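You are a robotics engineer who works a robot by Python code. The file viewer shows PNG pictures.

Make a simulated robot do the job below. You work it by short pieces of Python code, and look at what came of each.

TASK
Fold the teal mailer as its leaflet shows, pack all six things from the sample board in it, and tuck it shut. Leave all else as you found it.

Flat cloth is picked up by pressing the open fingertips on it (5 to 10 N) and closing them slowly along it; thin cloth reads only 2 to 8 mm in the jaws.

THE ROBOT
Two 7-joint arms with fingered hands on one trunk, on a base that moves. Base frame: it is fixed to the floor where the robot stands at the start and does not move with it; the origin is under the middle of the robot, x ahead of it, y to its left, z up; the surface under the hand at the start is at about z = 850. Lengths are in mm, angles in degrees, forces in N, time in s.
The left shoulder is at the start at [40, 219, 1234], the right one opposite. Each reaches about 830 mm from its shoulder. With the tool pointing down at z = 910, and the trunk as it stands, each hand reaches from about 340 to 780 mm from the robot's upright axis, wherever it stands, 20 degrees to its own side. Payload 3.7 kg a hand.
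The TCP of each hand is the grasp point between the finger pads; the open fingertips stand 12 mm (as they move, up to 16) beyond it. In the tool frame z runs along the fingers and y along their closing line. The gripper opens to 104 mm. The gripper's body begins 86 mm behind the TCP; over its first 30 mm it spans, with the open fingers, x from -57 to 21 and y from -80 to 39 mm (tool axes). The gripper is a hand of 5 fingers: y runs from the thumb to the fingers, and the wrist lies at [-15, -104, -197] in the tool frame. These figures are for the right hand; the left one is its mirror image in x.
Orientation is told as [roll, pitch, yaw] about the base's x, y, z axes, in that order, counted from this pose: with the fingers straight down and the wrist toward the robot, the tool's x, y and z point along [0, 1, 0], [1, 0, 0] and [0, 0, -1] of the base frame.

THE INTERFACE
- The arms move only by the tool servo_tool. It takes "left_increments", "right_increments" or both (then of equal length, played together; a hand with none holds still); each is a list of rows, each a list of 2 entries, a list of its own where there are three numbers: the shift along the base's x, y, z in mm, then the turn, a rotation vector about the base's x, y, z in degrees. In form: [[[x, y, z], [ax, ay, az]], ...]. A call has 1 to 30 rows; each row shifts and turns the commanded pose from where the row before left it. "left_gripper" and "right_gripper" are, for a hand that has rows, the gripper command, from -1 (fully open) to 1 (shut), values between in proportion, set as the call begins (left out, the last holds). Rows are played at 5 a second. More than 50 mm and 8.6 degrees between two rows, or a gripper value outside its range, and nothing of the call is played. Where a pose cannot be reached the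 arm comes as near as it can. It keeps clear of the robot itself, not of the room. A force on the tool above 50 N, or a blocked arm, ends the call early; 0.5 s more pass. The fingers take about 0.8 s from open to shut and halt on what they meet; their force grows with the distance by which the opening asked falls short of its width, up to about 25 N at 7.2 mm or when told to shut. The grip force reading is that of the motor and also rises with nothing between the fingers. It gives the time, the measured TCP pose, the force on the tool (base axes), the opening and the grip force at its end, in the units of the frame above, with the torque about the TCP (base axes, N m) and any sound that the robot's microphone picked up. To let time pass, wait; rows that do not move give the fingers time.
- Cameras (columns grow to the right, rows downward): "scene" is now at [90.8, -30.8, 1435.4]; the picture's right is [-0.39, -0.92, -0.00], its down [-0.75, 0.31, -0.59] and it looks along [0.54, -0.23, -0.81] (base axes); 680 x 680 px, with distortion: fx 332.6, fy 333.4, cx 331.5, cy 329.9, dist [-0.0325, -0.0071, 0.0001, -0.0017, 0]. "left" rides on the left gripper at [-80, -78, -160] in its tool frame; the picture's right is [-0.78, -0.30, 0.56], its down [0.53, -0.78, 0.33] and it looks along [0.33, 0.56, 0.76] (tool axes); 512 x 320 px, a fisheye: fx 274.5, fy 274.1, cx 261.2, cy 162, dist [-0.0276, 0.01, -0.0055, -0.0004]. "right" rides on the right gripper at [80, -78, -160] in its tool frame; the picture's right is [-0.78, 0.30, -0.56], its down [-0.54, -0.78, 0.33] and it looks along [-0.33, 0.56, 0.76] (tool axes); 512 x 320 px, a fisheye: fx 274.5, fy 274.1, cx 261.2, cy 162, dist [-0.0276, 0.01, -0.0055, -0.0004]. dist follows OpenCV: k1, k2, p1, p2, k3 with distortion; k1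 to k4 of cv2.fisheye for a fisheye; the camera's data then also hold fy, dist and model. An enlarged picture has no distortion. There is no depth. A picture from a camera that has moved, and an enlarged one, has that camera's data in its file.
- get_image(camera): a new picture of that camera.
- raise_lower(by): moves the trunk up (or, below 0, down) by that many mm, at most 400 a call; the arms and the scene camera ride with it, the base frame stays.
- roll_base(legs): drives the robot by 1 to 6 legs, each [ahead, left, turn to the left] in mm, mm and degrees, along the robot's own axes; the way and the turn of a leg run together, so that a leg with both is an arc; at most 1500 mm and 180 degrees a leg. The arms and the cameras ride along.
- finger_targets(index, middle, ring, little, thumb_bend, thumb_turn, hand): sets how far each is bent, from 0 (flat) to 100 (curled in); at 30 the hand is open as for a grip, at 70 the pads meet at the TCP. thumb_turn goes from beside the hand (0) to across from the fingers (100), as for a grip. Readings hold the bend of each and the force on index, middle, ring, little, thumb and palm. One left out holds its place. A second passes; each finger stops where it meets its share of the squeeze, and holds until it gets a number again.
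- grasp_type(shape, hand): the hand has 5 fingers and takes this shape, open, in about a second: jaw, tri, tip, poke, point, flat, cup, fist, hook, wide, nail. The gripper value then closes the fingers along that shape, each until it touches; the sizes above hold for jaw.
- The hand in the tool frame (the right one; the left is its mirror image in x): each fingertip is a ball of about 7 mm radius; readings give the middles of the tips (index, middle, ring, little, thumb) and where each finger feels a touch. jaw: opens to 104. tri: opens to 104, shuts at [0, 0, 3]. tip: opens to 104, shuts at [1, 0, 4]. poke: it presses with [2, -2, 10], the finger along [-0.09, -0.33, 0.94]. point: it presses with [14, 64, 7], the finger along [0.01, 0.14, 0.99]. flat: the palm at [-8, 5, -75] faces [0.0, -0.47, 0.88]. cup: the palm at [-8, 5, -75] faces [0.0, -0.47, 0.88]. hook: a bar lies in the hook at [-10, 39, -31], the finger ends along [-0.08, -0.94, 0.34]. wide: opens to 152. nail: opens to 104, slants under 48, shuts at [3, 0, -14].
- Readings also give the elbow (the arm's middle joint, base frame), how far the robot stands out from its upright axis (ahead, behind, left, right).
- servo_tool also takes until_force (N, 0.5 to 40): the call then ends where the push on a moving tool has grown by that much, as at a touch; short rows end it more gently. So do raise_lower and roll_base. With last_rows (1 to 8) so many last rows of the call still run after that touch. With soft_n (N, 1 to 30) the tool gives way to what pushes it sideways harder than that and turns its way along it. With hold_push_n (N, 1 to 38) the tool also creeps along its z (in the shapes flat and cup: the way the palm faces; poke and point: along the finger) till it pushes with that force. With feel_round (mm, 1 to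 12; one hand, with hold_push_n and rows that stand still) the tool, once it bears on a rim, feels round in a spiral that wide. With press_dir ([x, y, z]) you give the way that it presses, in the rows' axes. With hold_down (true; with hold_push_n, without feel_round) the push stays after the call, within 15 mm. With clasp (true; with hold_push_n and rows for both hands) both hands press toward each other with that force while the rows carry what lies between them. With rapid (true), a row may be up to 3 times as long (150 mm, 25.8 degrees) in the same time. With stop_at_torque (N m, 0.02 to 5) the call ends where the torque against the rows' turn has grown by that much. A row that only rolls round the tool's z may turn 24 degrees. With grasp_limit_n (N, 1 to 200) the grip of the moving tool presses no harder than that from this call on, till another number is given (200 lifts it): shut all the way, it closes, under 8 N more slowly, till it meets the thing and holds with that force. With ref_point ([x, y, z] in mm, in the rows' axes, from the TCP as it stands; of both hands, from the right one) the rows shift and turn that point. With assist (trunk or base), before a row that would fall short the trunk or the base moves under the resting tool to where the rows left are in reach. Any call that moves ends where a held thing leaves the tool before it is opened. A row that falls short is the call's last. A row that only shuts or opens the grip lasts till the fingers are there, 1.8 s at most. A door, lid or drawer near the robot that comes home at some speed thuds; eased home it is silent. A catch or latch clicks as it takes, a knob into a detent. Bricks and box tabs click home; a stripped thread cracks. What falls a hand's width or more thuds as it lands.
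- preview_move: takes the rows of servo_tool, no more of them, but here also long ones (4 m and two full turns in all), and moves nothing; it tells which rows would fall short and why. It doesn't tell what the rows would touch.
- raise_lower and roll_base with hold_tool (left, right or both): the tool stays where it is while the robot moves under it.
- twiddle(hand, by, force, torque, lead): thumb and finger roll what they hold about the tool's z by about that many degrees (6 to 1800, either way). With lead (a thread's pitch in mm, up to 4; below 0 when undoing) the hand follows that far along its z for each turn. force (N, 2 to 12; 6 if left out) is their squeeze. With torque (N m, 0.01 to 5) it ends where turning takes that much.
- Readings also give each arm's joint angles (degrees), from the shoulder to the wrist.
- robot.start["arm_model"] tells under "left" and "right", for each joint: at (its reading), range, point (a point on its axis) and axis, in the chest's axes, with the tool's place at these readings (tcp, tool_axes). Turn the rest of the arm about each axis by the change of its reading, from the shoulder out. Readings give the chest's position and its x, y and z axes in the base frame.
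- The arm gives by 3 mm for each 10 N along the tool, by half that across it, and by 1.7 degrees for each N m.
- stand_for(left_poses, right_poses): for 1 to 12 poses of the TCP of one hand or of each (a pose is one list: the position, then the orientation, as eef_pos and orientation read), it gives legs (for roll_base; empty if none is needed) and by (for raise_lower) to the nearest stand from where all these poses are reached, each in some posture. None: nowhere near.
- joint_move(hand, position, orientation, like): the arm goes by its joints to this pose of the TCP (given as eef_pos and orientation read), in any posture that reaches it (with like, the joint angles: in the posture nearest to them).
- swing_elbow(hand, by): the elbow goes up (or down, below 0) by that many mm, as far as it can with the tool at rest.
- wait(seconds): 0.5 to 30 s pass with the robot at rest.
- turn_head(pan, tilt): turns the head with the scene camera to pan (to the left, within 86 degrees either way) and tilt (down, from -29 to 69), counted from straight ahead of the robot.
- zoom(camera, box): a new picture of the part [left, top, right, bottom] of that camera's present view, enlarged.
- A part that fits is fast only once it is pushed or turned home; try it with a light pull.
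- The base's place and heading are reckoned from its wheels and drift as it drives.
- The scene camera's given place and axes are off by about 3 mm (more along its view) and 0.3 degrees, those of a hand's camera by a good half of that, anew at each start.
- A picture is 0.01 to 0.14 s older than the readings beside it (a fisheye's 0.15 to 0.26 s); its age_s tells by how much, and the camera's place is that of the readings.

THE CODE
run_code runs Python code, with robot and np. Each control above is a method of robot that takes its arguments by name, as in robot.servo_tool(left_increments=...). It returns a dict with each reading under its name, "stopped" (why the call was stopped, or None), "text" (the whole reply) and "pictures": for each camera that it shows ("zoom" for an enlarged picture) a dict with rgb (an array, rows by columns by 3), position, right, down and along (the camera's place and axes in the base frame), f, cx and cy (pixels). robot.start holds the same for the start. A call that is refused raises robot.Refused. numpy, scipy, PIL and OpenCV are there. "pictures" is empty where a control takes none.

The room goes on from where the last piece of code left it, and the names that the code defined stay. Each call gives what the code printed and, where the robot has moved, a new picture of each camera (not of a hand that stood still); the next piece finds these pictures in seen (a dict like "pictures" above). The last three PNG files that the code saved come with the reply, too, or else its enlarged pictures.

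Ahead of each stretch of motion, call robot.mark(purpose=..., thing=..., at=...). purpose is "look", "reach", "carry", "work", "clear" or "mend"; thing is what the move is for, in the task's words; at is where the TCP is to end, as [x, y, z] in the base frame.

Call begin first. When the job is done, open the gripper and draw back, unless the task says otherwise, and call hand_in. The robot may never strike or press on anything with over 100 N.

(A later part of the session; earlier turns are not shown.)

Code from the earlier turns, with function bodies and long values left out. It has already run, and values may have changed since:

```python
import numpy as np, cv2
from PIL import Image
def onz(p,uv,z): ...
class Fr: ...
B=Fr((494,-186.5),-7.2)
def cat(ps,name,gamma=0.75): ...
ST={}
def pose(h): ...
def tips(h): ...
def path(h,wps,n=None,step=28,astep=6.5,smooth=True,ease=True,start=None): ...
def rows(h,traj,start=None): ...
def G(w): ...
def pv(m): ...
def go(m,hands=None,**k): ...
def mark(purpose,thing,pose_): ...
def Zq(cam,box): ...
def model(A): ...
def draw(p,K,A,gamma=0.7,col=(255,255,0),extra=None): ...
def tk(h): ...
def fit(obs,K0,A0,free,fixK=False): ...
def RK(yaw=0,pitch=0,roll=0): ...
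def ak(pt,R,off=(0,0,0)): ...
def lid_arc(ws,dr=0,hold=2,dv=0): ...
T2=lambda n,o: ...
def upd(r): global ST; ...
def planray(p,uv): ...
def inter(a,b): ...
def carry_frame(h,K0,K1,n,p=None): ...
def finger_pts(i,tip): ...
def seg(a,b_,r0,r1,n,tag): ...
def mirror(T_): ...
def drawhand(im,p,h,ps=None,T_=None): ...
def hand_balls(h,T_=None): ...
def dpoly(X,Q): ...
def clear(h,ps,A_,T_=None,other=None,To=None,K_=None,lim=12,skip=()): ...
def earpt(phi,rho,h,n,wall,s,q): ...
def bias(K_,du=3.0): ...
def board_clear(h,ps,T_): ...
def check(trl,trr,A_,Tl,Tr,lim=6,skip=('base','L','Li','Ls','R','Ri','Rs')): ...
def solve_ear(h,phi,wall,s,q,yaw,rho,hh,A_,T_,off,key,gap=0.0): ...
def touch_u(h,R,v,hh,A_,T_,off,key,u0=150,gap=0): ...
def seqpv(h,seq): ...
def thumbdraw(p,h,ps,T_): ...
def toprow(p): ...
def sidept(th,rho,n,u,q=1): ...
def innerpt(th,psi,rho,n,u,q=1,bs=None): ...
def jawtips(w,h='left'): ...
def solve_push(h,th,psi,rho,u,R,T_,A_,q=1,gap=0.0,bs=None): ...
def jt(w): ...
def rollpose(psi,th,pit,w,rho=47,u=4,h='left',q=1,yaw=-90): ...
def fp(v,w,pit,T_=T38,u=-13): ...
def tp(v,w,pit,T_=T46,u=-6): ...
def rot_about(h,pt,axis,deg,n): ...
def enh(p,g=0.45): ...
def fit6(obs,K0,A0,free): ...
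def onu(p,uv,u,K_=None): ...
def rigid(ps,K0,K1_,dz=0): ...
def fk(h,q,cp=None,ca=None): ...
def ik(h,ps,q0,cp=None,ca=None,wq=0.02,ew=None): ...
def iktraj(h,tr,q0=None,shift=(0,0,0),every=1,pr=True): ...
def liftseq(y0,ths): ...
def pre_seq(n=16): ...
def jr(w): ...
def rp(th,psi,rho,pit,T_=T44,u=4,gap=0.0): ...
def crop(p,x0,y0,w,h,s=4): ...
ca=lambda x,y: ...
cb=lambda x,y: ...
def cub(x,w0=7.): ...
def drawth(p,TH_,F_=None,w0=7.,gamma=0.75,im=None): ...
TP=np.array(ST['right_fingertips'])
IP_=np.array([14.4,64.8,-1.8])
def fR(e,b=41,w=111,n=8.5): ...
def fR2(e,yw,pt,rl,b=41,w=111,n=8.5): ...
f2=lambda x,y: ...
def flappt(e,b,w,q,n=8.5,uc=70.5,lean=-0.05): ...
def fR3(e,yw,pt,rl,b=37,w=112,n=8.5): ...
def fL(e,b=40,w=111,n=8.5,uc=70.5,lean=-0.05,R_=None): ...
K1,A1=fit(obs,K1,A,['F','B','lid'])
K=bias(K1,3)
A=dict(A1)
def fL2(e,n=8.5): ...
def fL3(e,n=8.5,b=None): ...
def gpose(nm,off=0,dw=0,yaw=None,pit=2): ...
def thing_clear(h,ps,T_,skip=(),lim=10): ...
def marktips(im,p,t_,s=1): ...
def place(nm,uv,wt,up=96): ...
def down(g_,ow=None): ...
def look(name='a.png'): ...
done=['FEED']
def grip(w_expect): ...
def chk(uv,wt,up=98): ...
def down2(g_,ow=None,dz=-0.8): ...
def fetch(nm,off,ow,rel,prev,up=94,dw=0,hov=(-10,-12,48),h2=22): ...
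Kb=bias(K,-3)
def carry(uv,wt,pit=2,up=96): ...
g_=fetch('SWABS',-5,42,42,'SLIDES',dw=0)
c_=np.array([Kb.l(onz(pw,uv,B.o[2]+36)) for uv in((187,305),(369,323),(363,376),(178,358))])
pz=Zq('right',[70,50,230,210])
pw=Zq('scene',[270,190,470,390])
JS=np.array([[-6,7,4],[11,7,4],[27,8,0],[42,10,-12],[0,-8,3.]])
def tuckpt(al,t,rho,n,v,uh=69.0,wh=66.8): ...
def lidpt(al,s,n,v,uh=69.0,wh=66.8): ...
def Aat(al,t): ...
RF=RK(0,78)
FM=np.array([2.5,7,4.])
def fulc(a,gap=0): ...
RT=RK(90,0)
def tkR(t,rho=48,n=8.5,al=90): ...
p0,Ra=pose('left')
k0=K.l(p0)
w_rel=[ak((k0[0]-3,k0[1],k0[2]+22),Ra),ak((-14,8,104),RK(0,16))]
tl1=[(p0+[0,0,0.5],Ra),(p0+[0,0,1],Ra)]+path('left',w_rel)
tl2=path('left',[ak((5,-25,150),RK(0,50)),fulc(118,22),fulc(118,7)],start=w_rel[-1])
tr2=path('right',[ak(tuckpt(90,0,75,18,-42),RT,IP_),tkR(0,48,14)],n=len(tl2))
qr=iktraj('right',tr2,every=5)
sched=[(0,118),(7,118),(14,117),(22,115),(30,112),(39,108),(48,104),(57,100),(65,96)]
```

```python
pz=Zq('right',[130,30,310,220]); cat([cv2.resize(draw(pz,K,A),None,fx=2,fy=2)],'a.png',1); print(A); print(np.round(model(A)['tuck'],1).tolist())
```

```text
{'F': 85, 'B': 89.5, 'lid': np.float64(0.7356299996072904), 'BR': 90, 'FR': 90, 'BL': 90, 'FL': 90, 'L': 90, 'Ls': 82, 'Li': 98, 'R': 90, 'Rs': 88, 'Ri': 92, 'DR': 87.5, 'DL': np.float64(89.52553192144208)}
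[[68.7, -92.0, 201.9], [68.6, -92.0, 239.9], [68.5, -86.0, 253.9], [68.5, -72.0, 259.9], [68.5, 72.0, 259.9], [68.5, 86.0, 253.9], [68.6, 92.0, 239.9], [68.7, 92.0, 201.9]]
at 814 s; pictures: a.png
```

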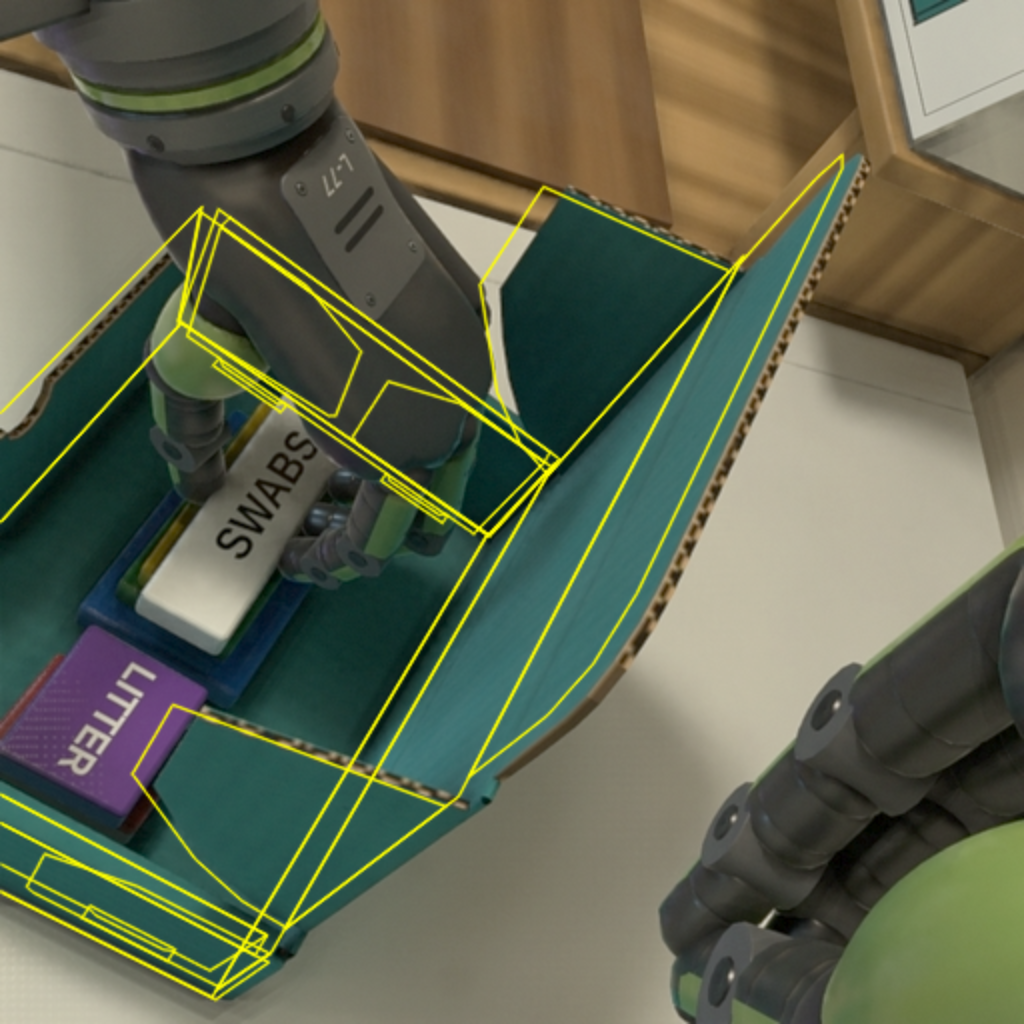

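```python
h=lambda x,y:(x/2,y/2)
obs=[(pz,h(491,797),('lid',1)),(pz,h(742,268),('lid',2)),(pz,h(203,712),('DR',4)),(pz,h(570,192),('DL',4)),(pz,h(503,290),('DL',3)),(pz,h(295,946),('B',1)),(pz,h(226,1002),('B',0)),(pz,h(863,160),('tuck',4))]
Kr,Ar=fit(obs,K,A,['B','lid'])
print(np.round(K.l(Kr.o),1))
cat([cv2.resize(draw(pz,Kr,Ar),None,fx=2,fy=2)],'a.png',1)
```

```text
K [-31.7  25.4 -31.4] {'B': 88.7, 'lid': 1.9} res [1.4 5.2 0.8 2.9 2.  2.5 4.5 3.6]
[5.1 2.6 0. ]
at 814 s; pictures: a.png
```

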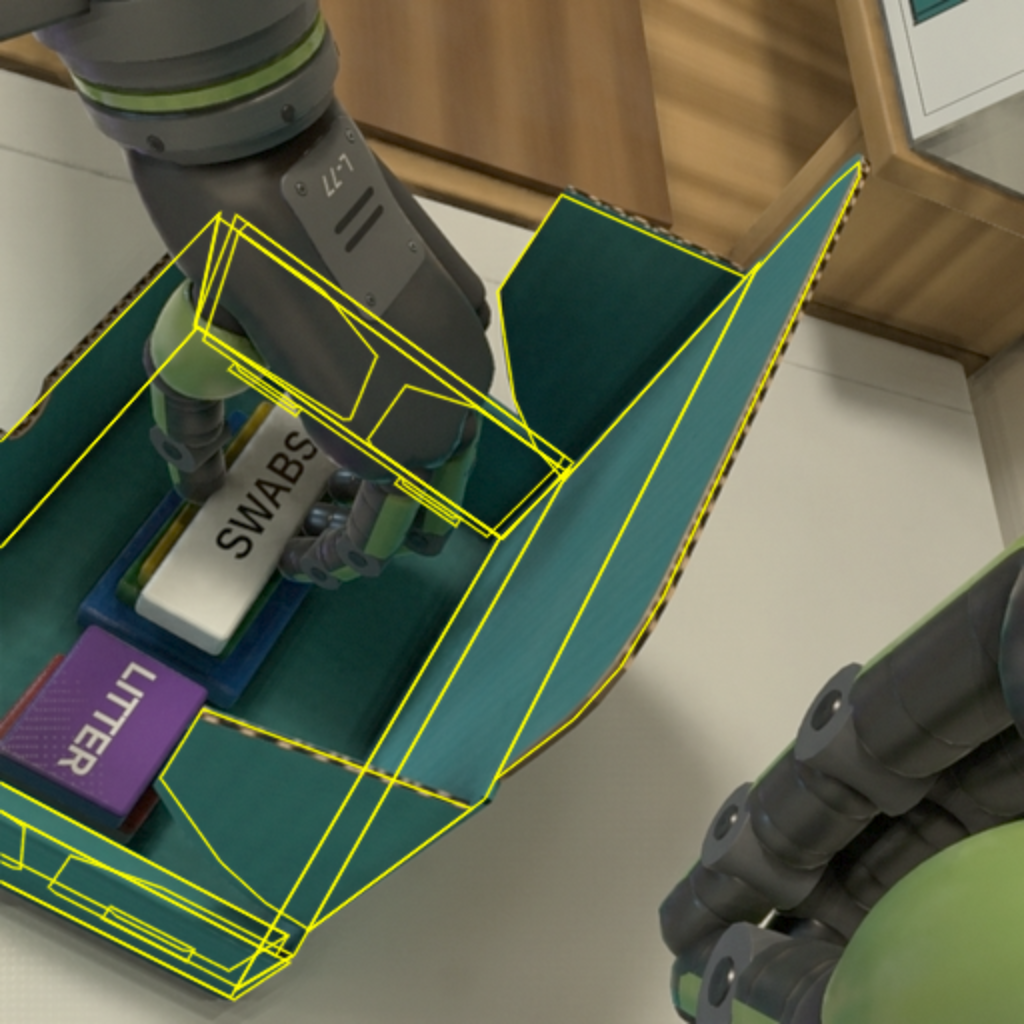

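```python
K=Fr(K.w([3.5,1,0]),K.yaw); A.update(B=89,lid=1.3); UH=70.2
def tuckpt(al,t,rho,n,v,uh=None,wh=66.8):
    uh=UH if uh is None else uh; a=np.radians(al); f=np.radians(al-t)
    return np.array([uh-134.3*np.cos(a)-rho*np.cos(f)+n*np.sin(f),v,wh+134.3*np.sin(a)+rho*np.sin(f)+n*np.cos(f)])
def lidpt(al,s,n,v,uh=None,wh=66.8):
    uh=UH if uh is None else uh; a=np.radians(al); return np.array([uh-s*np.cos(a)+n*np.sin(a),v,wh+s*np.sin(a)+n*np.cos(a)])
RF=RK(0,78); RT=RK(90,0)
p0,Ra=pose('left'); k0=K.l(p0)
w_rel=[ak((k0[0]-1,k0[1],k0[2]+20),Ra),ak((-16,10,100),RK(0,14))]
tl1=[(p0+[0,0,0.5],Ra),(p0+[0,0,1],Ra)]+path('left',w_rel)
mark("clear","SWABS",w_rel[-1])
r=go({'left_increments':rows('left',tl1)},left_gripper=G(38))
r=robot.grasp_type(shape='point',hand='right'); upd(r)
tl2=path('left',[ak((3,-25,148),RK(0,50)),fulc(118,22),fulc(118,2)])
tr2=path('right',[ak(tuckpt(90,0,75,18,-42),RT,IP_),tkR(0,48,13)],n=len(tl2))
mark("reach","tuck of the teal mailer",tl2[-1])
r=go({'left_increments':rows('left',tl2),'right_increments':rows('right',tr2)},left_gripper=1,grasp_limit_n=200); tk('left'); tk('right')
pw=Zq('scene',[270,190,470,390]); pz=Zq('right',[130,40,330,240]); cat([draw(pw,K1,A),marktips(marktips(draw(pz,K,A),pz,tips('left')),pz,tips('right'))],'a.png',1)
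```

```text
t 817.6 stopped: None {}
  >> ["left joints allow a turn about the tool's z of: [130.0, -70.0]", 'stops so far: 1']
left tcp [-41.   40.9 102.1] rpy [  0.1 -13.8 -31.5] F [-0.9 -0.2  0.4] w 37.9 ff [0.0, 0.0, 0.0, 0.0, 0.1, 0.1] elbow [-164.  428.  256.] q [ 66.   7. -84.  92.  20. -71.  68.]
t 823.5 stopped: None {}
  >> ["left joints allow a turn about the tool's z of: [130.0, -30.0]", "right joints allow a turn about the tool's z of: [40.0, -30.0]", 'stops so far: 1']
left tcp [-11.3 -41.9 178. ] rpy [  0.8 -78.4 -32.1] F [0.5 0.1 0.4] w 0.0 ff [0.0, 0.0, 0.1, 0.1, 0.1, 0.0] elbow [-216.  366.  194.] q [ 53.  -6. -94.  66. -70. -67. 118.]
right tcp [  -5.9 -116.8  251.2] rpy [-0.   0.1 58.5] F [ 0.6 -0.5 -0.2] w 95.8 ff [0.0, 0.0, 0.1, 0.1, 0.1, 0.0] elbow [-346. -211.  446.] q [ 106.   44. -107.   61.  -46.   69.  121.]
left K index [ 59.  -51.4 182.5] thumb [ 54.2 -44.2 179.8] F [0.4 0.3 0.4]
right K index [ 84.3 -44.2 251.2] thumb [ 80.  -75.8 277.8] F [ 0.8 -0.2 -0.2]
at 824 s; pictures: scene, right, left, a.png
```

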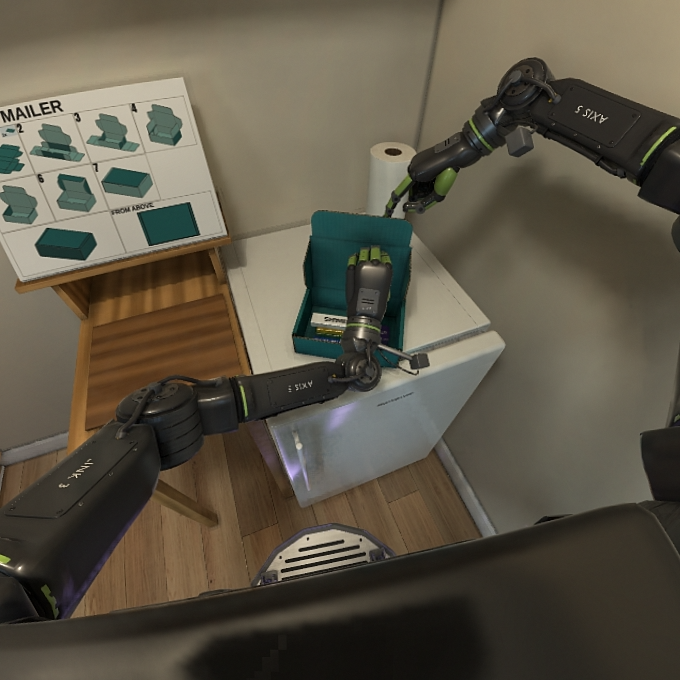

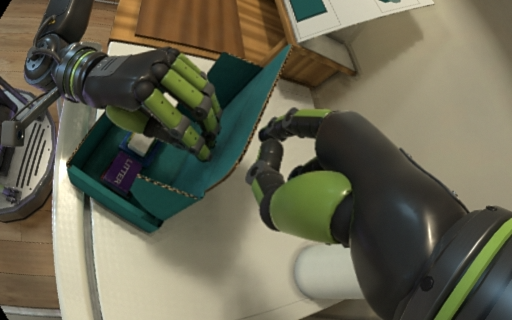

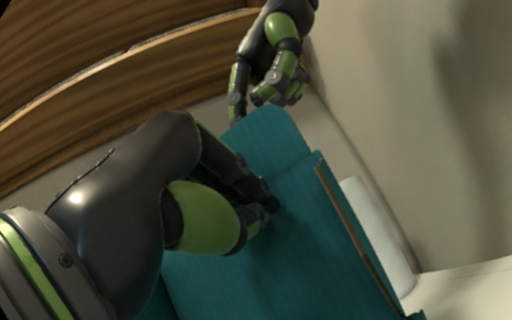

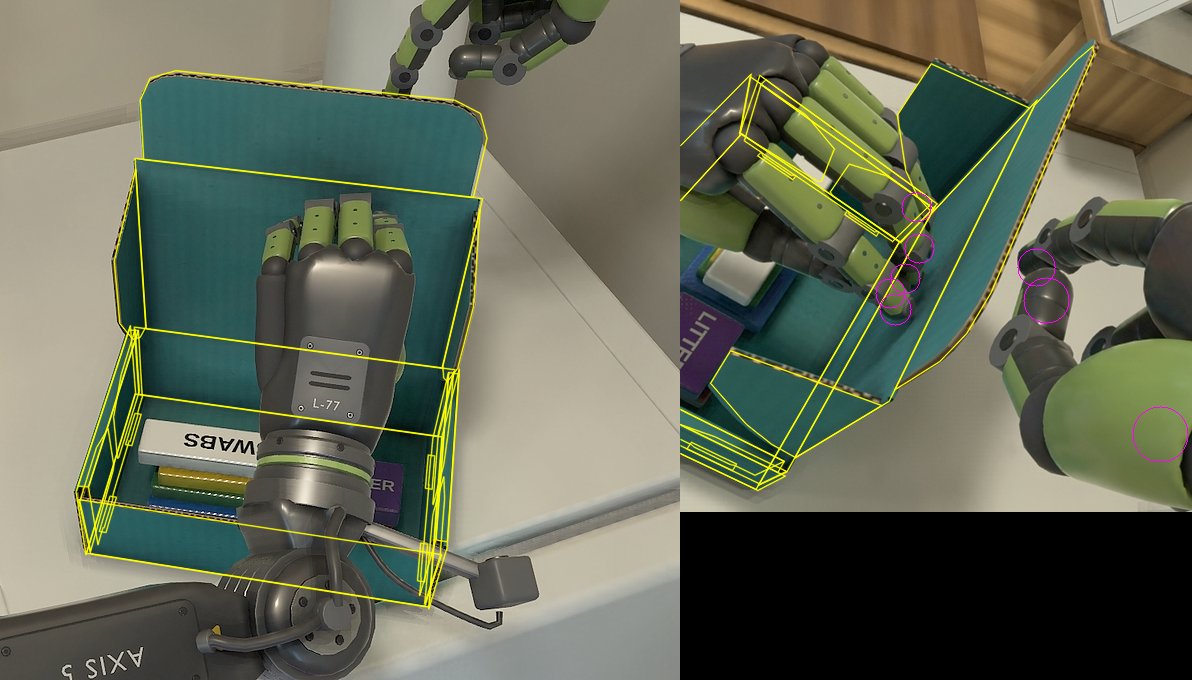

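```python
mark("work","fold the tuck in",tkR(92))
sched=[(0,117,48,10),(2,117,48,8.5),(8,116,47,8.5),(15,115,46,8.5),(23,113,45,8.5),(31,111,45,8.5),(38,108,45,8.5)]
trl=[fulc(a,-0.5) for t,a,ro,n in sched]; trr=[tkR(t,ro,n) for t,a,ro,n in sched]
r=go({'left_increments':rows('left',trl),'right_increments':rows('right',trr)}); tk('left'); tk('right'); print(ST.get('left_touch'),ST.get('right_touch'))
pw=Zq('scene',[270,190,470,390]); pz=Zq('right',[130,40,330,240]); Ae=dict(A,tuck=38); cat([draw(pw,K1,Ae),draw(pz,K,Ae)],'a.png',1)
```

```text
t 825.6 stopped: None {}
  >> ["left joints allow a turn about the tool's z of: [140.0, -30.0]", "right joints allow a turn about the tool's z of: [30.0, -60.0]", 'stops so far: 1']
left tcp [-10.7 -41.7 170.7] rpy [  0.3 -78.  -31.6] F [-4.1  2.8  0.2] w 0.0 ff [0.0, 0.0, 0.1, 0.0, 0.1, 0.0] elbow [-220.  365.  193.] q [ 53.  -6. -94.  65. -70. -67. 120.]
right tcp [-32.8 -97.6 239.8] rpy [-0.1 -0.2 58. ] F [ 3.1 -2.6  1.2] w 0.0 ff [4.5, 0.0, 0.0, 0.1, 0.1, 0.1] elbow [-372. -233.  443.] q [ 107.   50. -108.   74.  -49.   64.  126.]
left K index [ 60.6 -50.1 174.8] thumb [ 55.1 -43.9 172.6] F [-5.   0.3  0.2]
right K index [ 52.5 -40.  240.1] thumb [ 47.3 -73.4 266.6] F [ 4.  -0.7  1.2]
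None [[16.8, 66.3, 4.6], None, None, None, None]
at 826 s; pictures: scene, right, left, a.png
```

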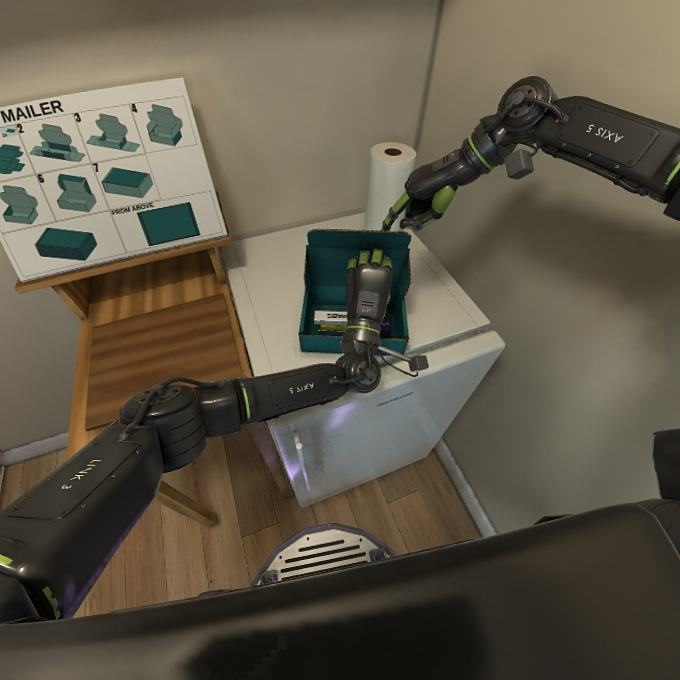

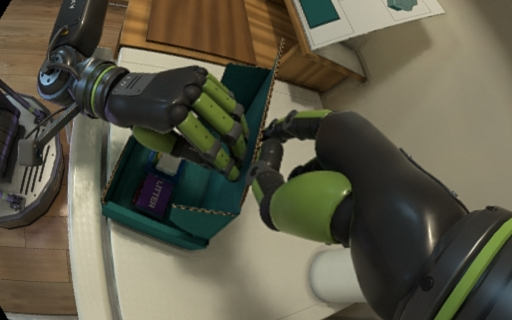

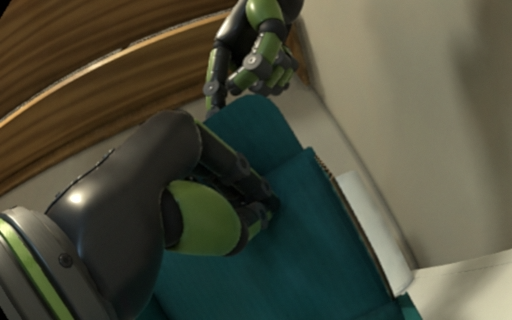

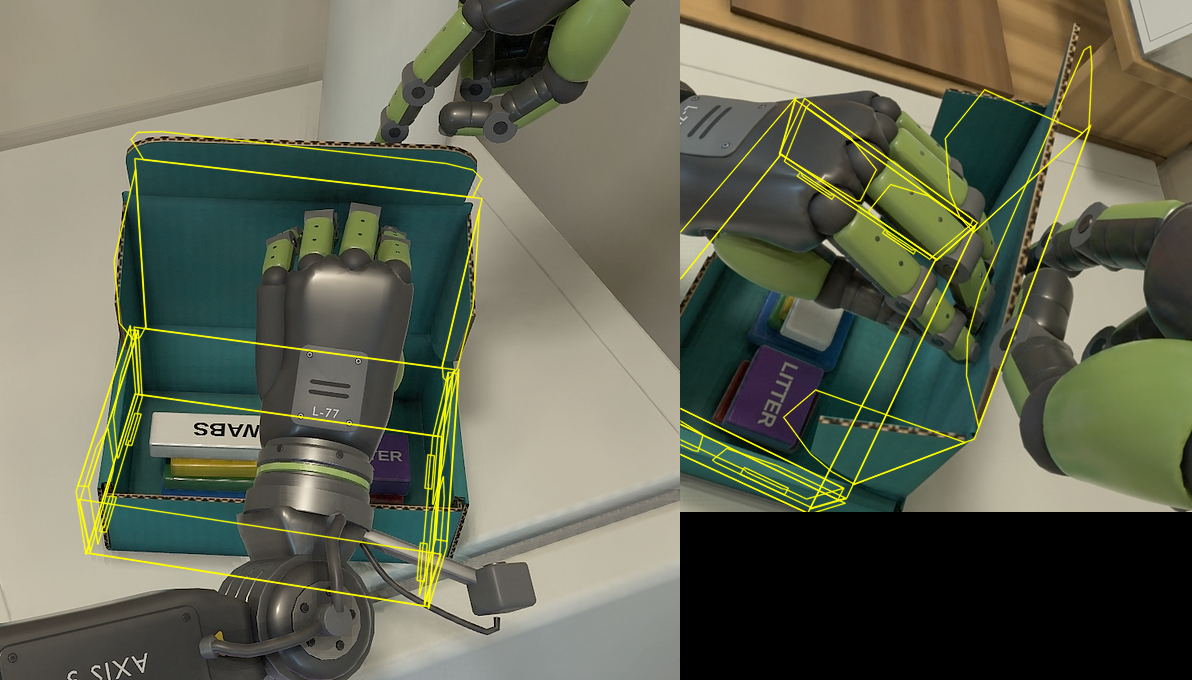

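```python
obs=[(pw,(101,494),('F',2)),(pw,(466,510),('F',1)),(pw,(108,548),('F',3)),(pw,(452,558),('F',0)),(pw,(122,193),('lid',2)),(pw,(472,203),('lid',1))]
K1,A1=fit(obs,K1,A,['F','lid'])
Kn=Fr(bias(K1,3).w([3.5,1,0]),K1.yaw)
ims=[]
for t in(20,30): ims.append(draw(pw,K1,dict(A1,tuck=t)))
cat(ims,'a.png',1); cat([cv2.resize(draw(pz,Kn,dict(A1,tuck=t)),None,fx=1.5,fy=1.5) for t in(20,30)],'b.png',1)
print(np.round(Kn.l(tips('left')),1),np.round(Kn.l(tips('right')),1)[0])
```

```text
K [-23.7  14.2 -23.4] {'F': 83.3, 'lid': 15.6} res [1.8 1.  2.8 4.3 0.5 0.8]
[[ 32.9 -53.3 174.8]
 [ 32.2 -37.6 172.2]
 [ 33.  -19.2 174.6]
 [ 24.3  -3.3 179.5]
 [ 28.4 -46.4 172.6]] [ 26.3 -42.2 240.1]
at 826 s; pictures: a.png, b.png
```

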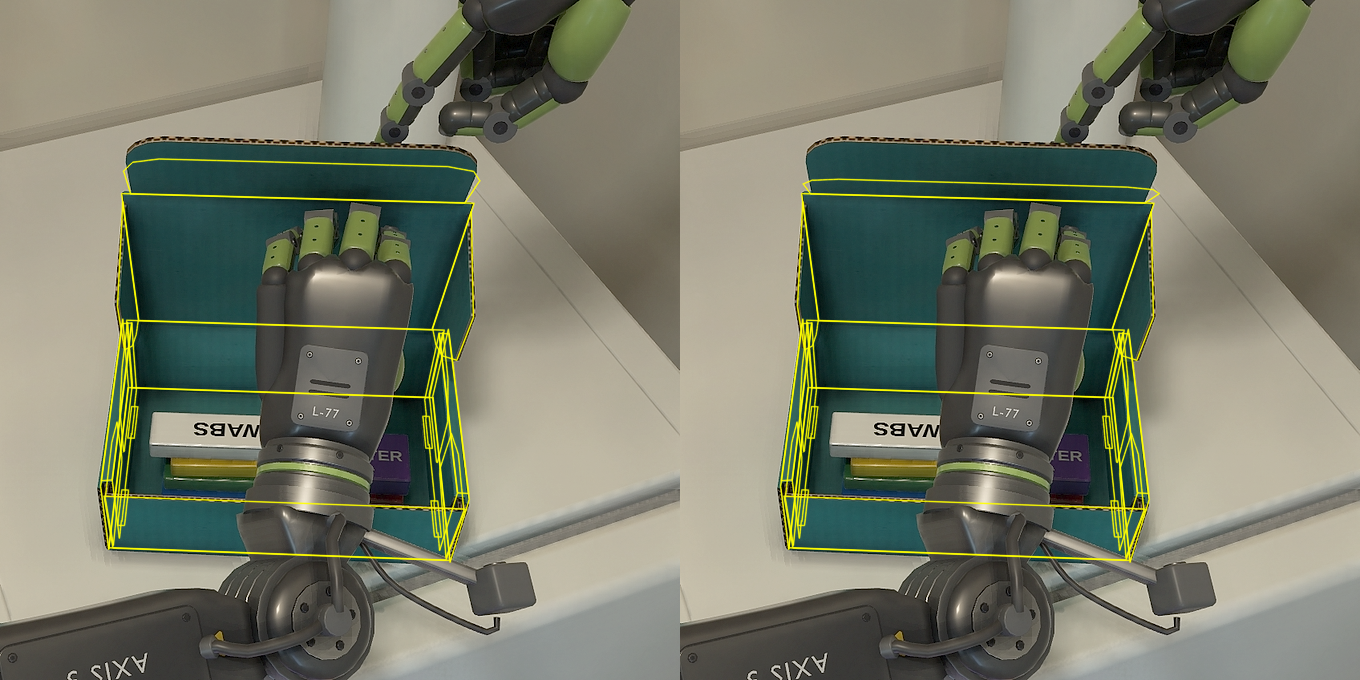

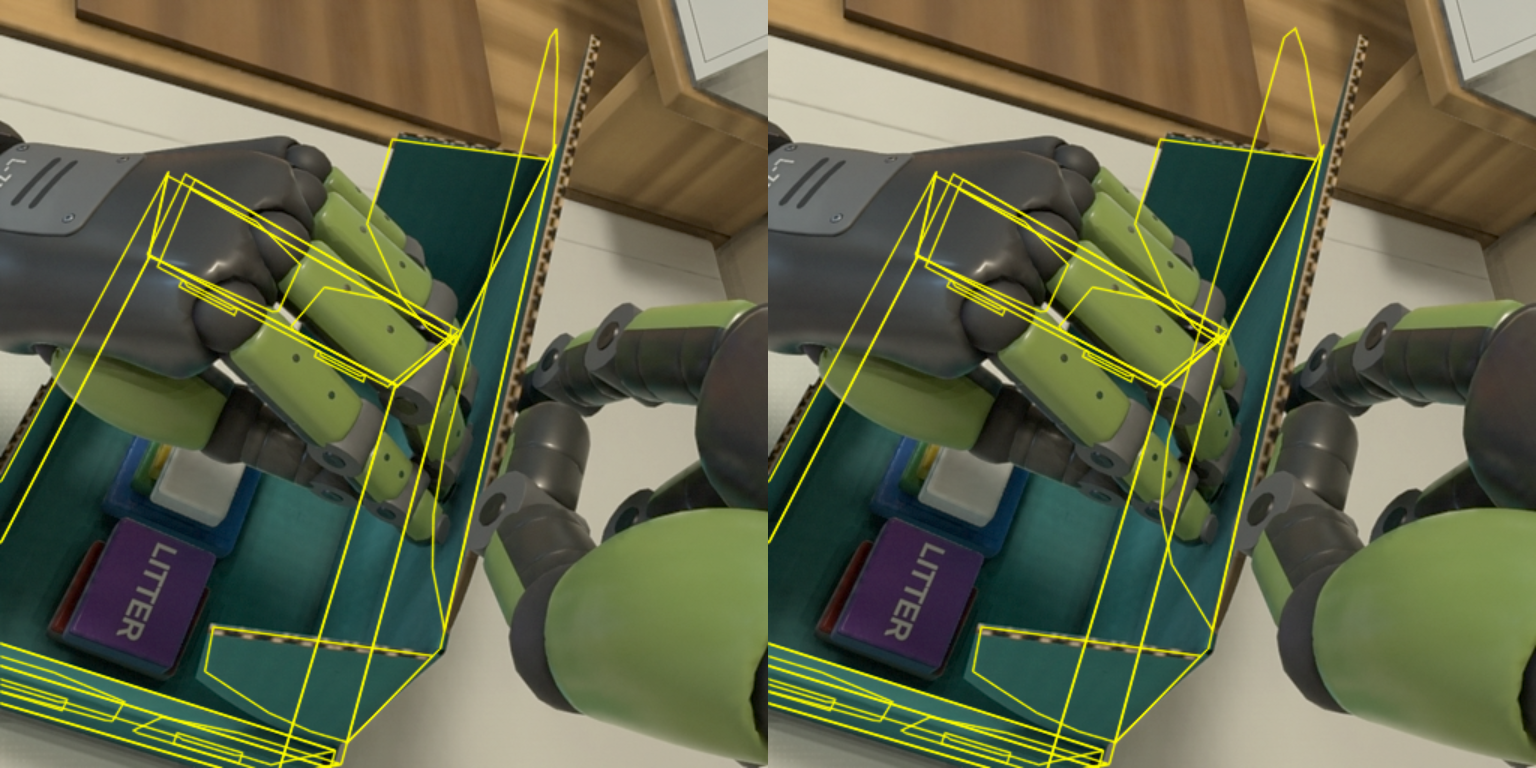

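```python
K=Kn; A=dict(A1); A['tuck']=9.4
RF0=pose('left')[1]; RT=pose('right')[1]; AL=75.4
T_=np.array(ST['left_fingertips']); FM=T_[:2].mean(0); cL=K.l(tips('left')[:2].mean(0)); print(np.round(cL,1),np.round(FM,1))
def fulc(a,pit,n=-9.0,al=None):
    al=AL if al is None else al
    return ak(lidpt(al,a,n,cL[1]),RK(-8.3,pit),FM)
def tkR(ph,rho,n=8.5,al=None): 
    al=AL if al is None else al
    return ak(tuckpt(al,al-ph,rho,n,-42),RT,IP_)
S=[(115,81,66,43.6),(118,85,66,43.3),(122,90,66,43),(125,93,66,42.5),(126,95,65,42),(126,95,61,41.3),(126,95,56,40.7),(126,95,51,40.3),(126,95,48,40)]
trl=[fulc(a,p) for a,p,ph,ro in S]; trr=[tkR(ph,ro) for a,p,ph,ro in S]
for (a,p,ph,ro),l_,r_ in list(zip(S,trl,trr))[::4]: print(clear('left',l_,Aat(AL,AL-ph),None,other=r_,lim=9,skip=('base',)))
iktraj('left',trl,every=8)
r=go({'left_increments':rows('left',trl),'right_increments':rows('right',trr)}); tk('left'); tk('right'); print(ST.get('left_touch'),ST.get('right_touch'))
pw=Zq('scene',[270,190,470,390]); pz=Zq('right',[130,40,330,240]); Ae=dict(A,tuck=AL-48); cat([draw(pw,K1,Ae),draw(pz,K,Ae)],'a.png',1)
```

```text
[ 32.5 -45.5 173.5] [2.2 3.7 4. ]
{'lid': ('ring3', -1), 'tuck': ('ring2', 5)}
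{'lid': ('ring3', -1), 'tuck': ('index3', 2)}
{'lid': ('ring3', -1), 'tuck': ('index3', 2), 'OTHER': ('middle2', 'index3', 19)}
0 q [ 53.  -7. -95.  61. -73. -69. 124.] err 0.0 elbow [-221.  357.  195.]
8 q [  52.  -15. -100.   41.  -85.  -79.  140.] err 0.0 elbow [-241.  319.  196.]
t 827.9 stopped: None {}
  >> ["left joints allow a turn about the tool's z of: [150.0, 0.0]", "right joints allow a turn about the tool's z of: [30.0, -70.0]", 'stops so far: 1']
left tcp [-12.8 -41.2 179.1] rpy [-178.3  -85.5  146.1] F [-5.8  2.2 -4.2] w 0.0 ff [0.0, 0.1, 0.6, 0.1, 0.1, 0.0] elbow [-242.  326.  188.] q [ 50. -14. -97.  42. -88. -78. 139.]
right tcp [-40.7 -94.5 233.4] rpy [-0.2 -0.6 57.7] F [ 5.3 -2.   4.1] w 96.1 ff [6.6, 0.1, 0.1, 0.0, 0.1, 0.1] elbow [-380. -237.  442.] q [ 107.   52. -108.   78.  -50.   62.  127.]
left K index [ 28.7 -54.1 182.8] thumb [ 25.6 -46.8 181.1] F [-6.2 -0.3 -4.2]
right K index [ 18.7 -41.2 234.5] thumb [  8.2 -75.  260.4] F [5.6 0.3 4.1]
[None, None, [32.5, 1.2, 6.8], None, None] [[16.7, 67.1, 4.5], None, None, None, None]
at 828 s; pictures: scene, right, left, a.png
```

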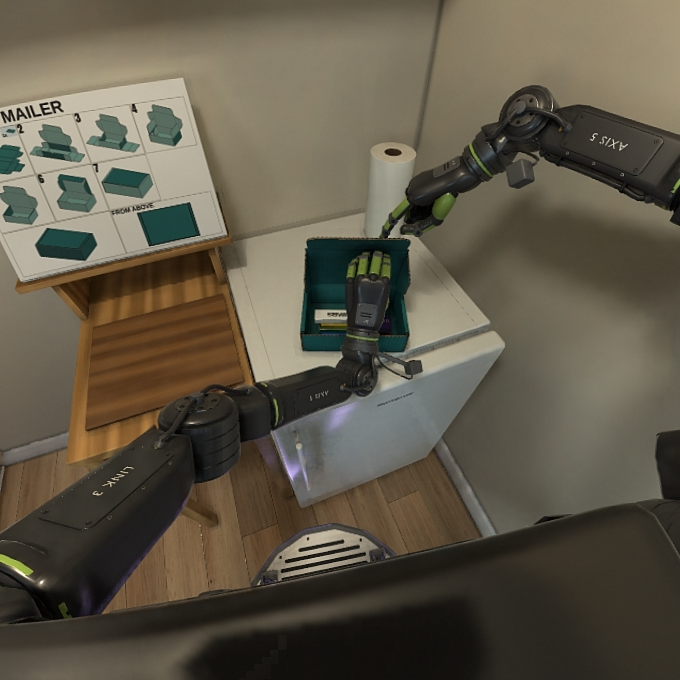

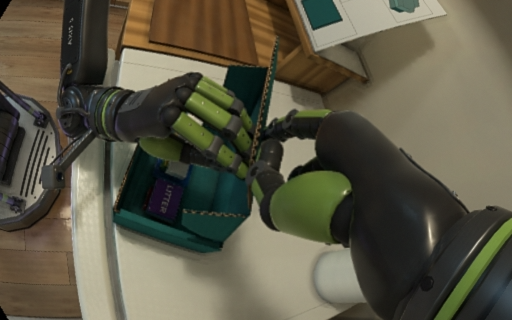

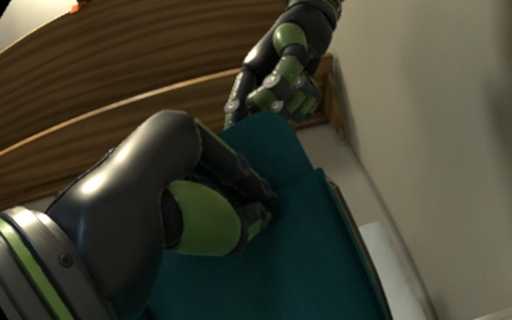

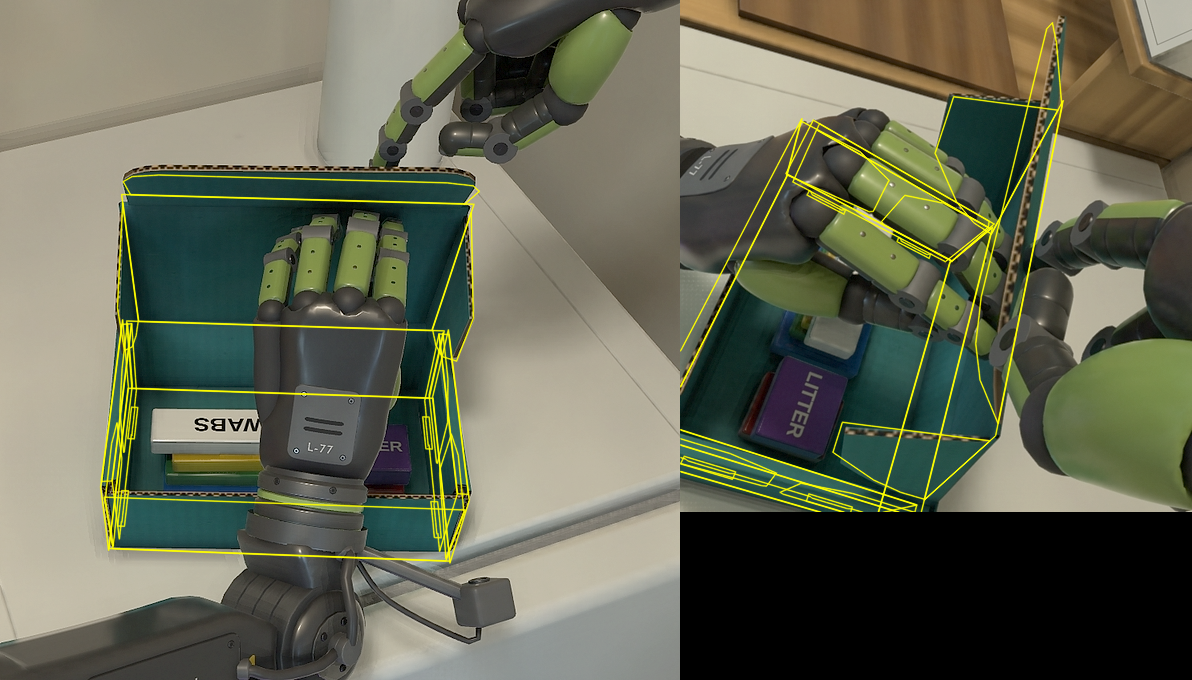

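```python
obs=[(pw,(103,491),('F',2)),(pw,(468,494),('F',1)),(pw,(110,546),('F',3)),(pw,(455,553),('F',0)),(pw,(119,204),('lid',2)),(pw,(469,204),('lid',1)),(pw,(150,167),('tuck',4)),(pw,(440,170),('tuck',3))]
K1,A1=fit(obs,K1,dict(A,tuck=20),['F','lid','tuck'])
Kn=Fr(bias(K1,3).w([3.5,1,0]),K1.yaw)
pz2=Zq('right',[205,110,305,210]); pl=Zq('left',[190,90,350,250])
cat([draw(pw,K1,A1),pz2,pl],'a.png',0.75)
print(np.round(Kn.l(tips('left')),1),np.round(Kn.l(tips('right')),1)[0],ST['left_moment'])
print(clear('left',pose('left'),A1,None,K_=Kn,lim=9,skip=('base',)),clear('right',pose('right'),A1,None,K_=Kn,lim=9,skip=('base',)))
```

```text
K [-20.2  14.2 -21.5] {'F': 86.9, 'lid': 18.1, 'tuck': 17.3} res [1.8 1.8 2.9 5.8 1.7 0.7 2.9 2.1]
[[ 23.8 -56.3 182.8]
 [ 25.2 -40.3 181.4]
 [ 25.8 -22.5 182.4]
 [ 17.4  -5.4 184.7]
 [ 20.9 -49.  181.1]] [ 14.2 -43.2 234.5] [0.0, 0.05, 0.0]
{'lid': ('ring3', 0), 'tuck': ('ring3', 5)} {'tuck': ('index3', 0)}
at 828 s; pictures: a.png
```

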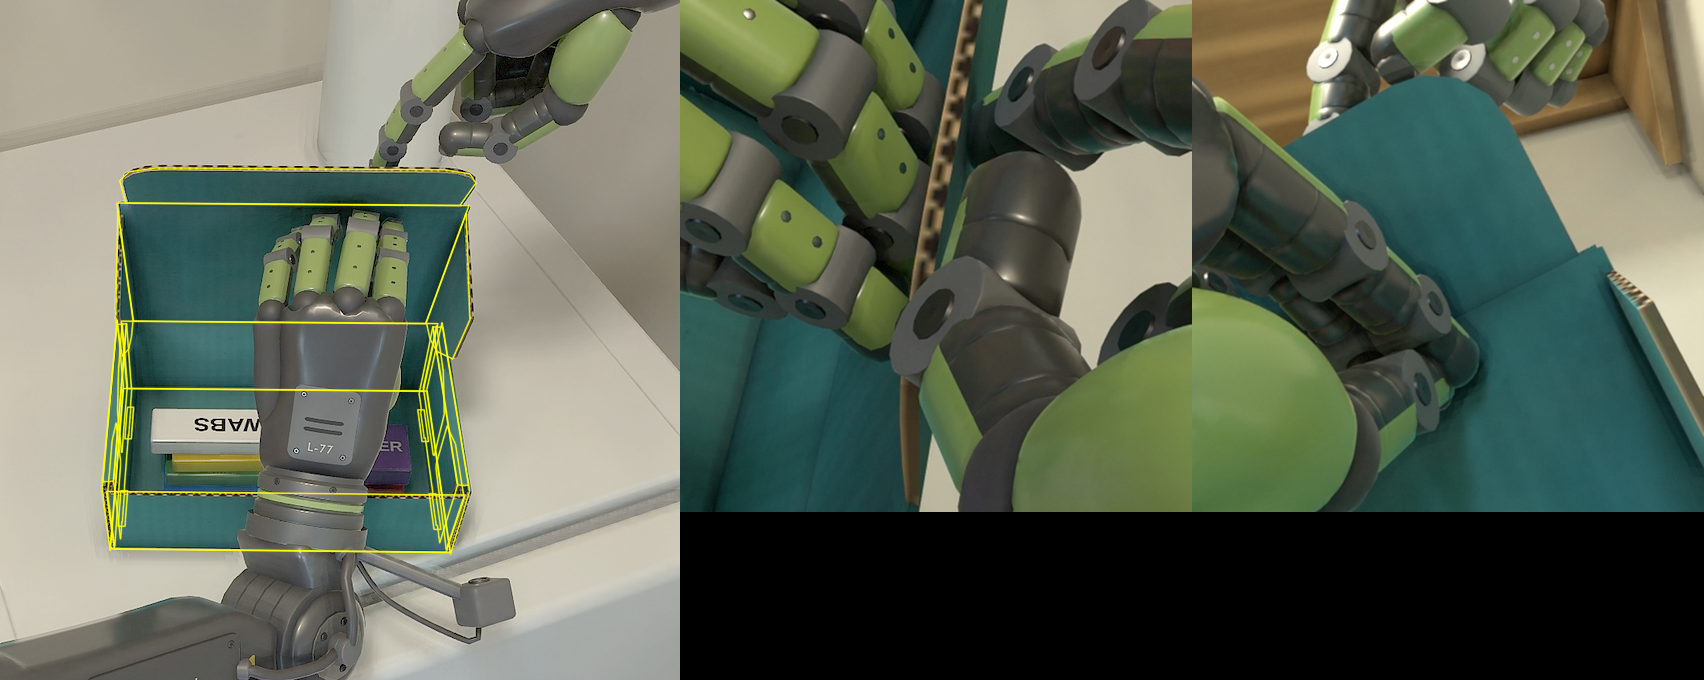

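```python
K=Kn; A=dict(A1); AL=180-A['B']-A['lid']; print(AL)
def rel_tuck(P,al):
    C=tuckpt(al,0,0,0,0); d=P[[0,2]]-C[[0,2]]; R_=np.hypot(*d); ang=np.degrees(np.arctan2(d[1],-d[0])); return ang-np.degrees(np.arcsin(8.5/R_)),np.sqrt(R_**2-8.5**2)
ph0,ro0=rel_tuck(K.l(tips('right')[0]),AL); print(ph0,ro0)
dlid=np.array([-np.cos(np.radians(AL)),0,np.sin(np.radians(AL))])
rl=[[[float(x) for x in K.R@(-dlid*s)],[0,0,0]] for s in(1.5,1.2,0.8,0.6,0.6,0.6)]
pts=[tuckpt(AL,AL-(ph0-d_),ro0,8.5,0) for d_ in(0,1,4,8,12,16,19)]
rr=[[[float(x) for x in K.R@(pts[i+1]-pts[i])],[0,0,0]] for i in range(6)]
r=go({'left_increments':rl,'right_increments':rr}); tk('left'); tk('right'); print(ST.get('left_touch'),ST.get('right_touch')); print(rel_tuck(K.l(tips('right')[0]),AL))
pw=Zq('scene',[270,190,470,390]); pz=Zq('right',[130,40,330,240]); pl=Zq('left',[190,90,350,250]); Ae=dict(A,tuck=AL-ph0+19); cat([draw(pw,K1,Ae),draw(pz,K,Ae),pl],'a.png',0.9)
```

```text
72.93355260389215
55.667520093598746 41.84855600171483
t 829.6 stopped: None {}
  >> ["left joints allow a turn about the tool's z of: [150.0, 0.0]", "right joints allow a turn about the tool's z of: [30.0, -80.0]", 'stops so far: 1']
left tcp [-10.9 -41.6 174.5] rpy [-177.7  -85.3  145.9] F [-6.   2.4 -2.7] w 0.0 ff [0.0, 4.6, 1.4, 0.0, 0.0, 0.0] elbow [-249.  318.  191.] q [ 50. -15. -97.  40. -88. -79. 141.]
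right tcp [-52.8 -90.6 224.6] rpy [-0.2 -0.7 57.5] F [ 6.1 -3.5  2.6] w 96.1 ff [6.6, 0.1, 0.0, 0.0, 0.0, 0.0] elbow [-386. -241.  439.] q [ 107.   54. -109.   82.  -51.   60.  129.]
left K index [ 26.2 -56.2 179.2] thumb [ 22.9 -48.6 176.5] F [-6.5 -0.  -2.7]
right K index [  1.5 -46.8 225.9] thumb [-10.  -77.4 251.6] F [ 6.9 -1.   2.6]
[None, [10.0, 21.9, -1.4], [31.8, 8.3, 4.4], None, None] [[18.0, 66.0, 5.1], None, None, None, None]
(np.float64(34.84183483364773), np.float64(41.58107751186553))
at 830 s; pictures: scene, right, left, a.png
```

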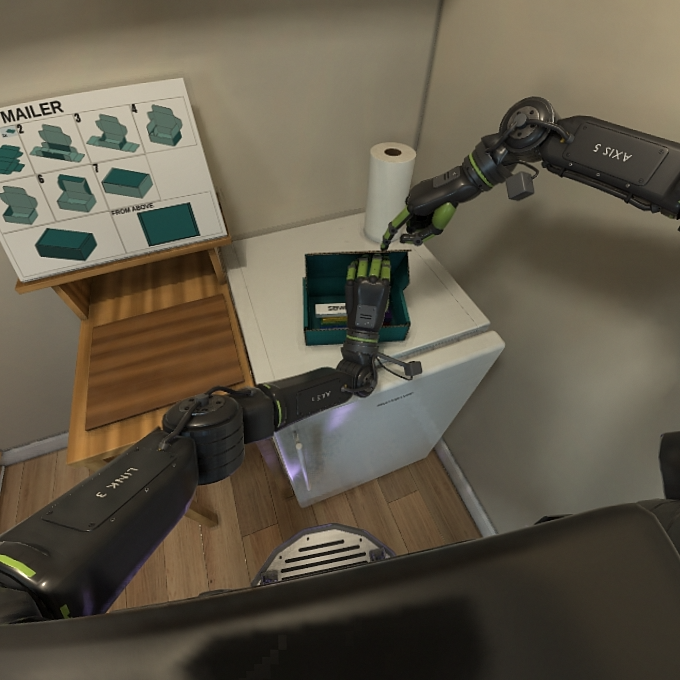

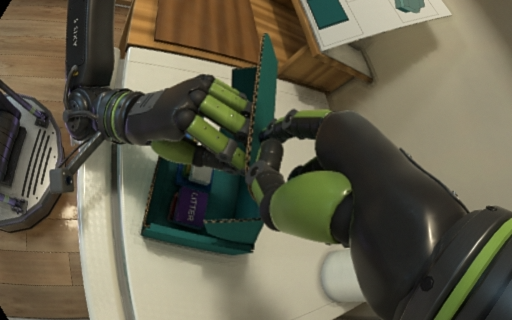

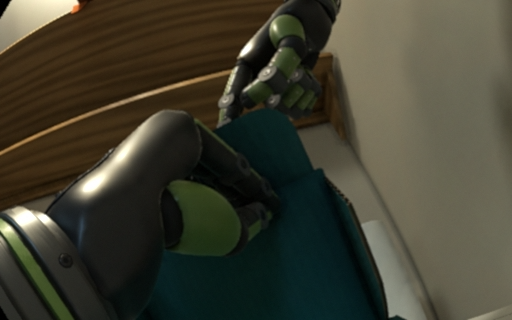

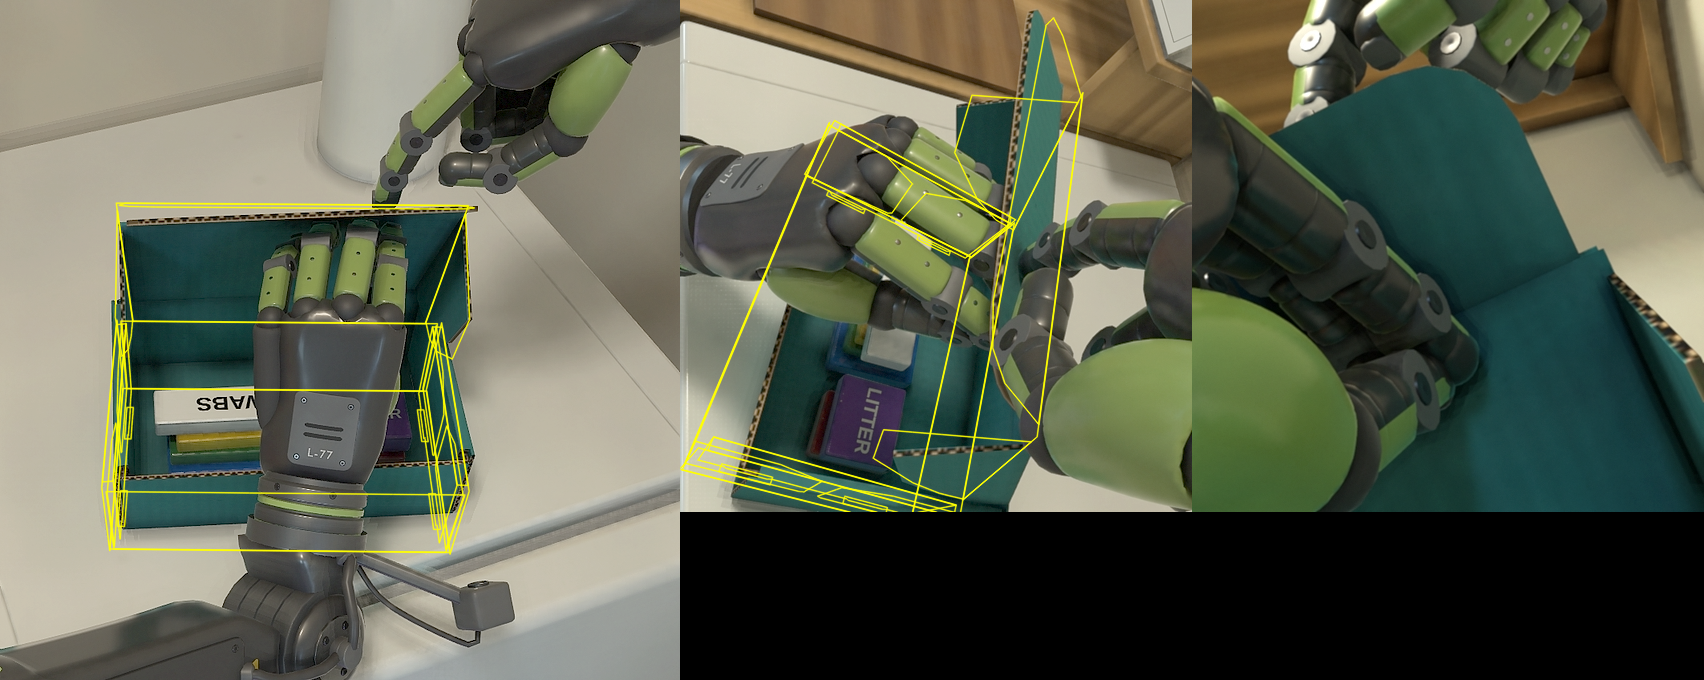

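```python
Image.fromarray(crop(pw,90,180,400,370,3)).save('a.png')
obs=[(pw,(118,478),('F',2)),(pw,(472,461),('F',1)),(pw,(123,528),('F',3)),(pw,(462,513),('F',0)),(pw,(115,302),('B',2))]
K1,A1=fit(obs,K1,A,['F'])
pr=robot.get_image(camera='right')['pictures']['right']; pz3=Zq('right',[130,20,300,270]); cat([cv2.resize(pz3['rgb'],None,fx=2,fy=2)],'b.png',0.7)
```

```text
K [  0.2   3.4 -17.4] {'F': 82.3} res [1.8 0.1 2.7 7.  3. ]
at 830 s; pictures: a.png, b.png
```

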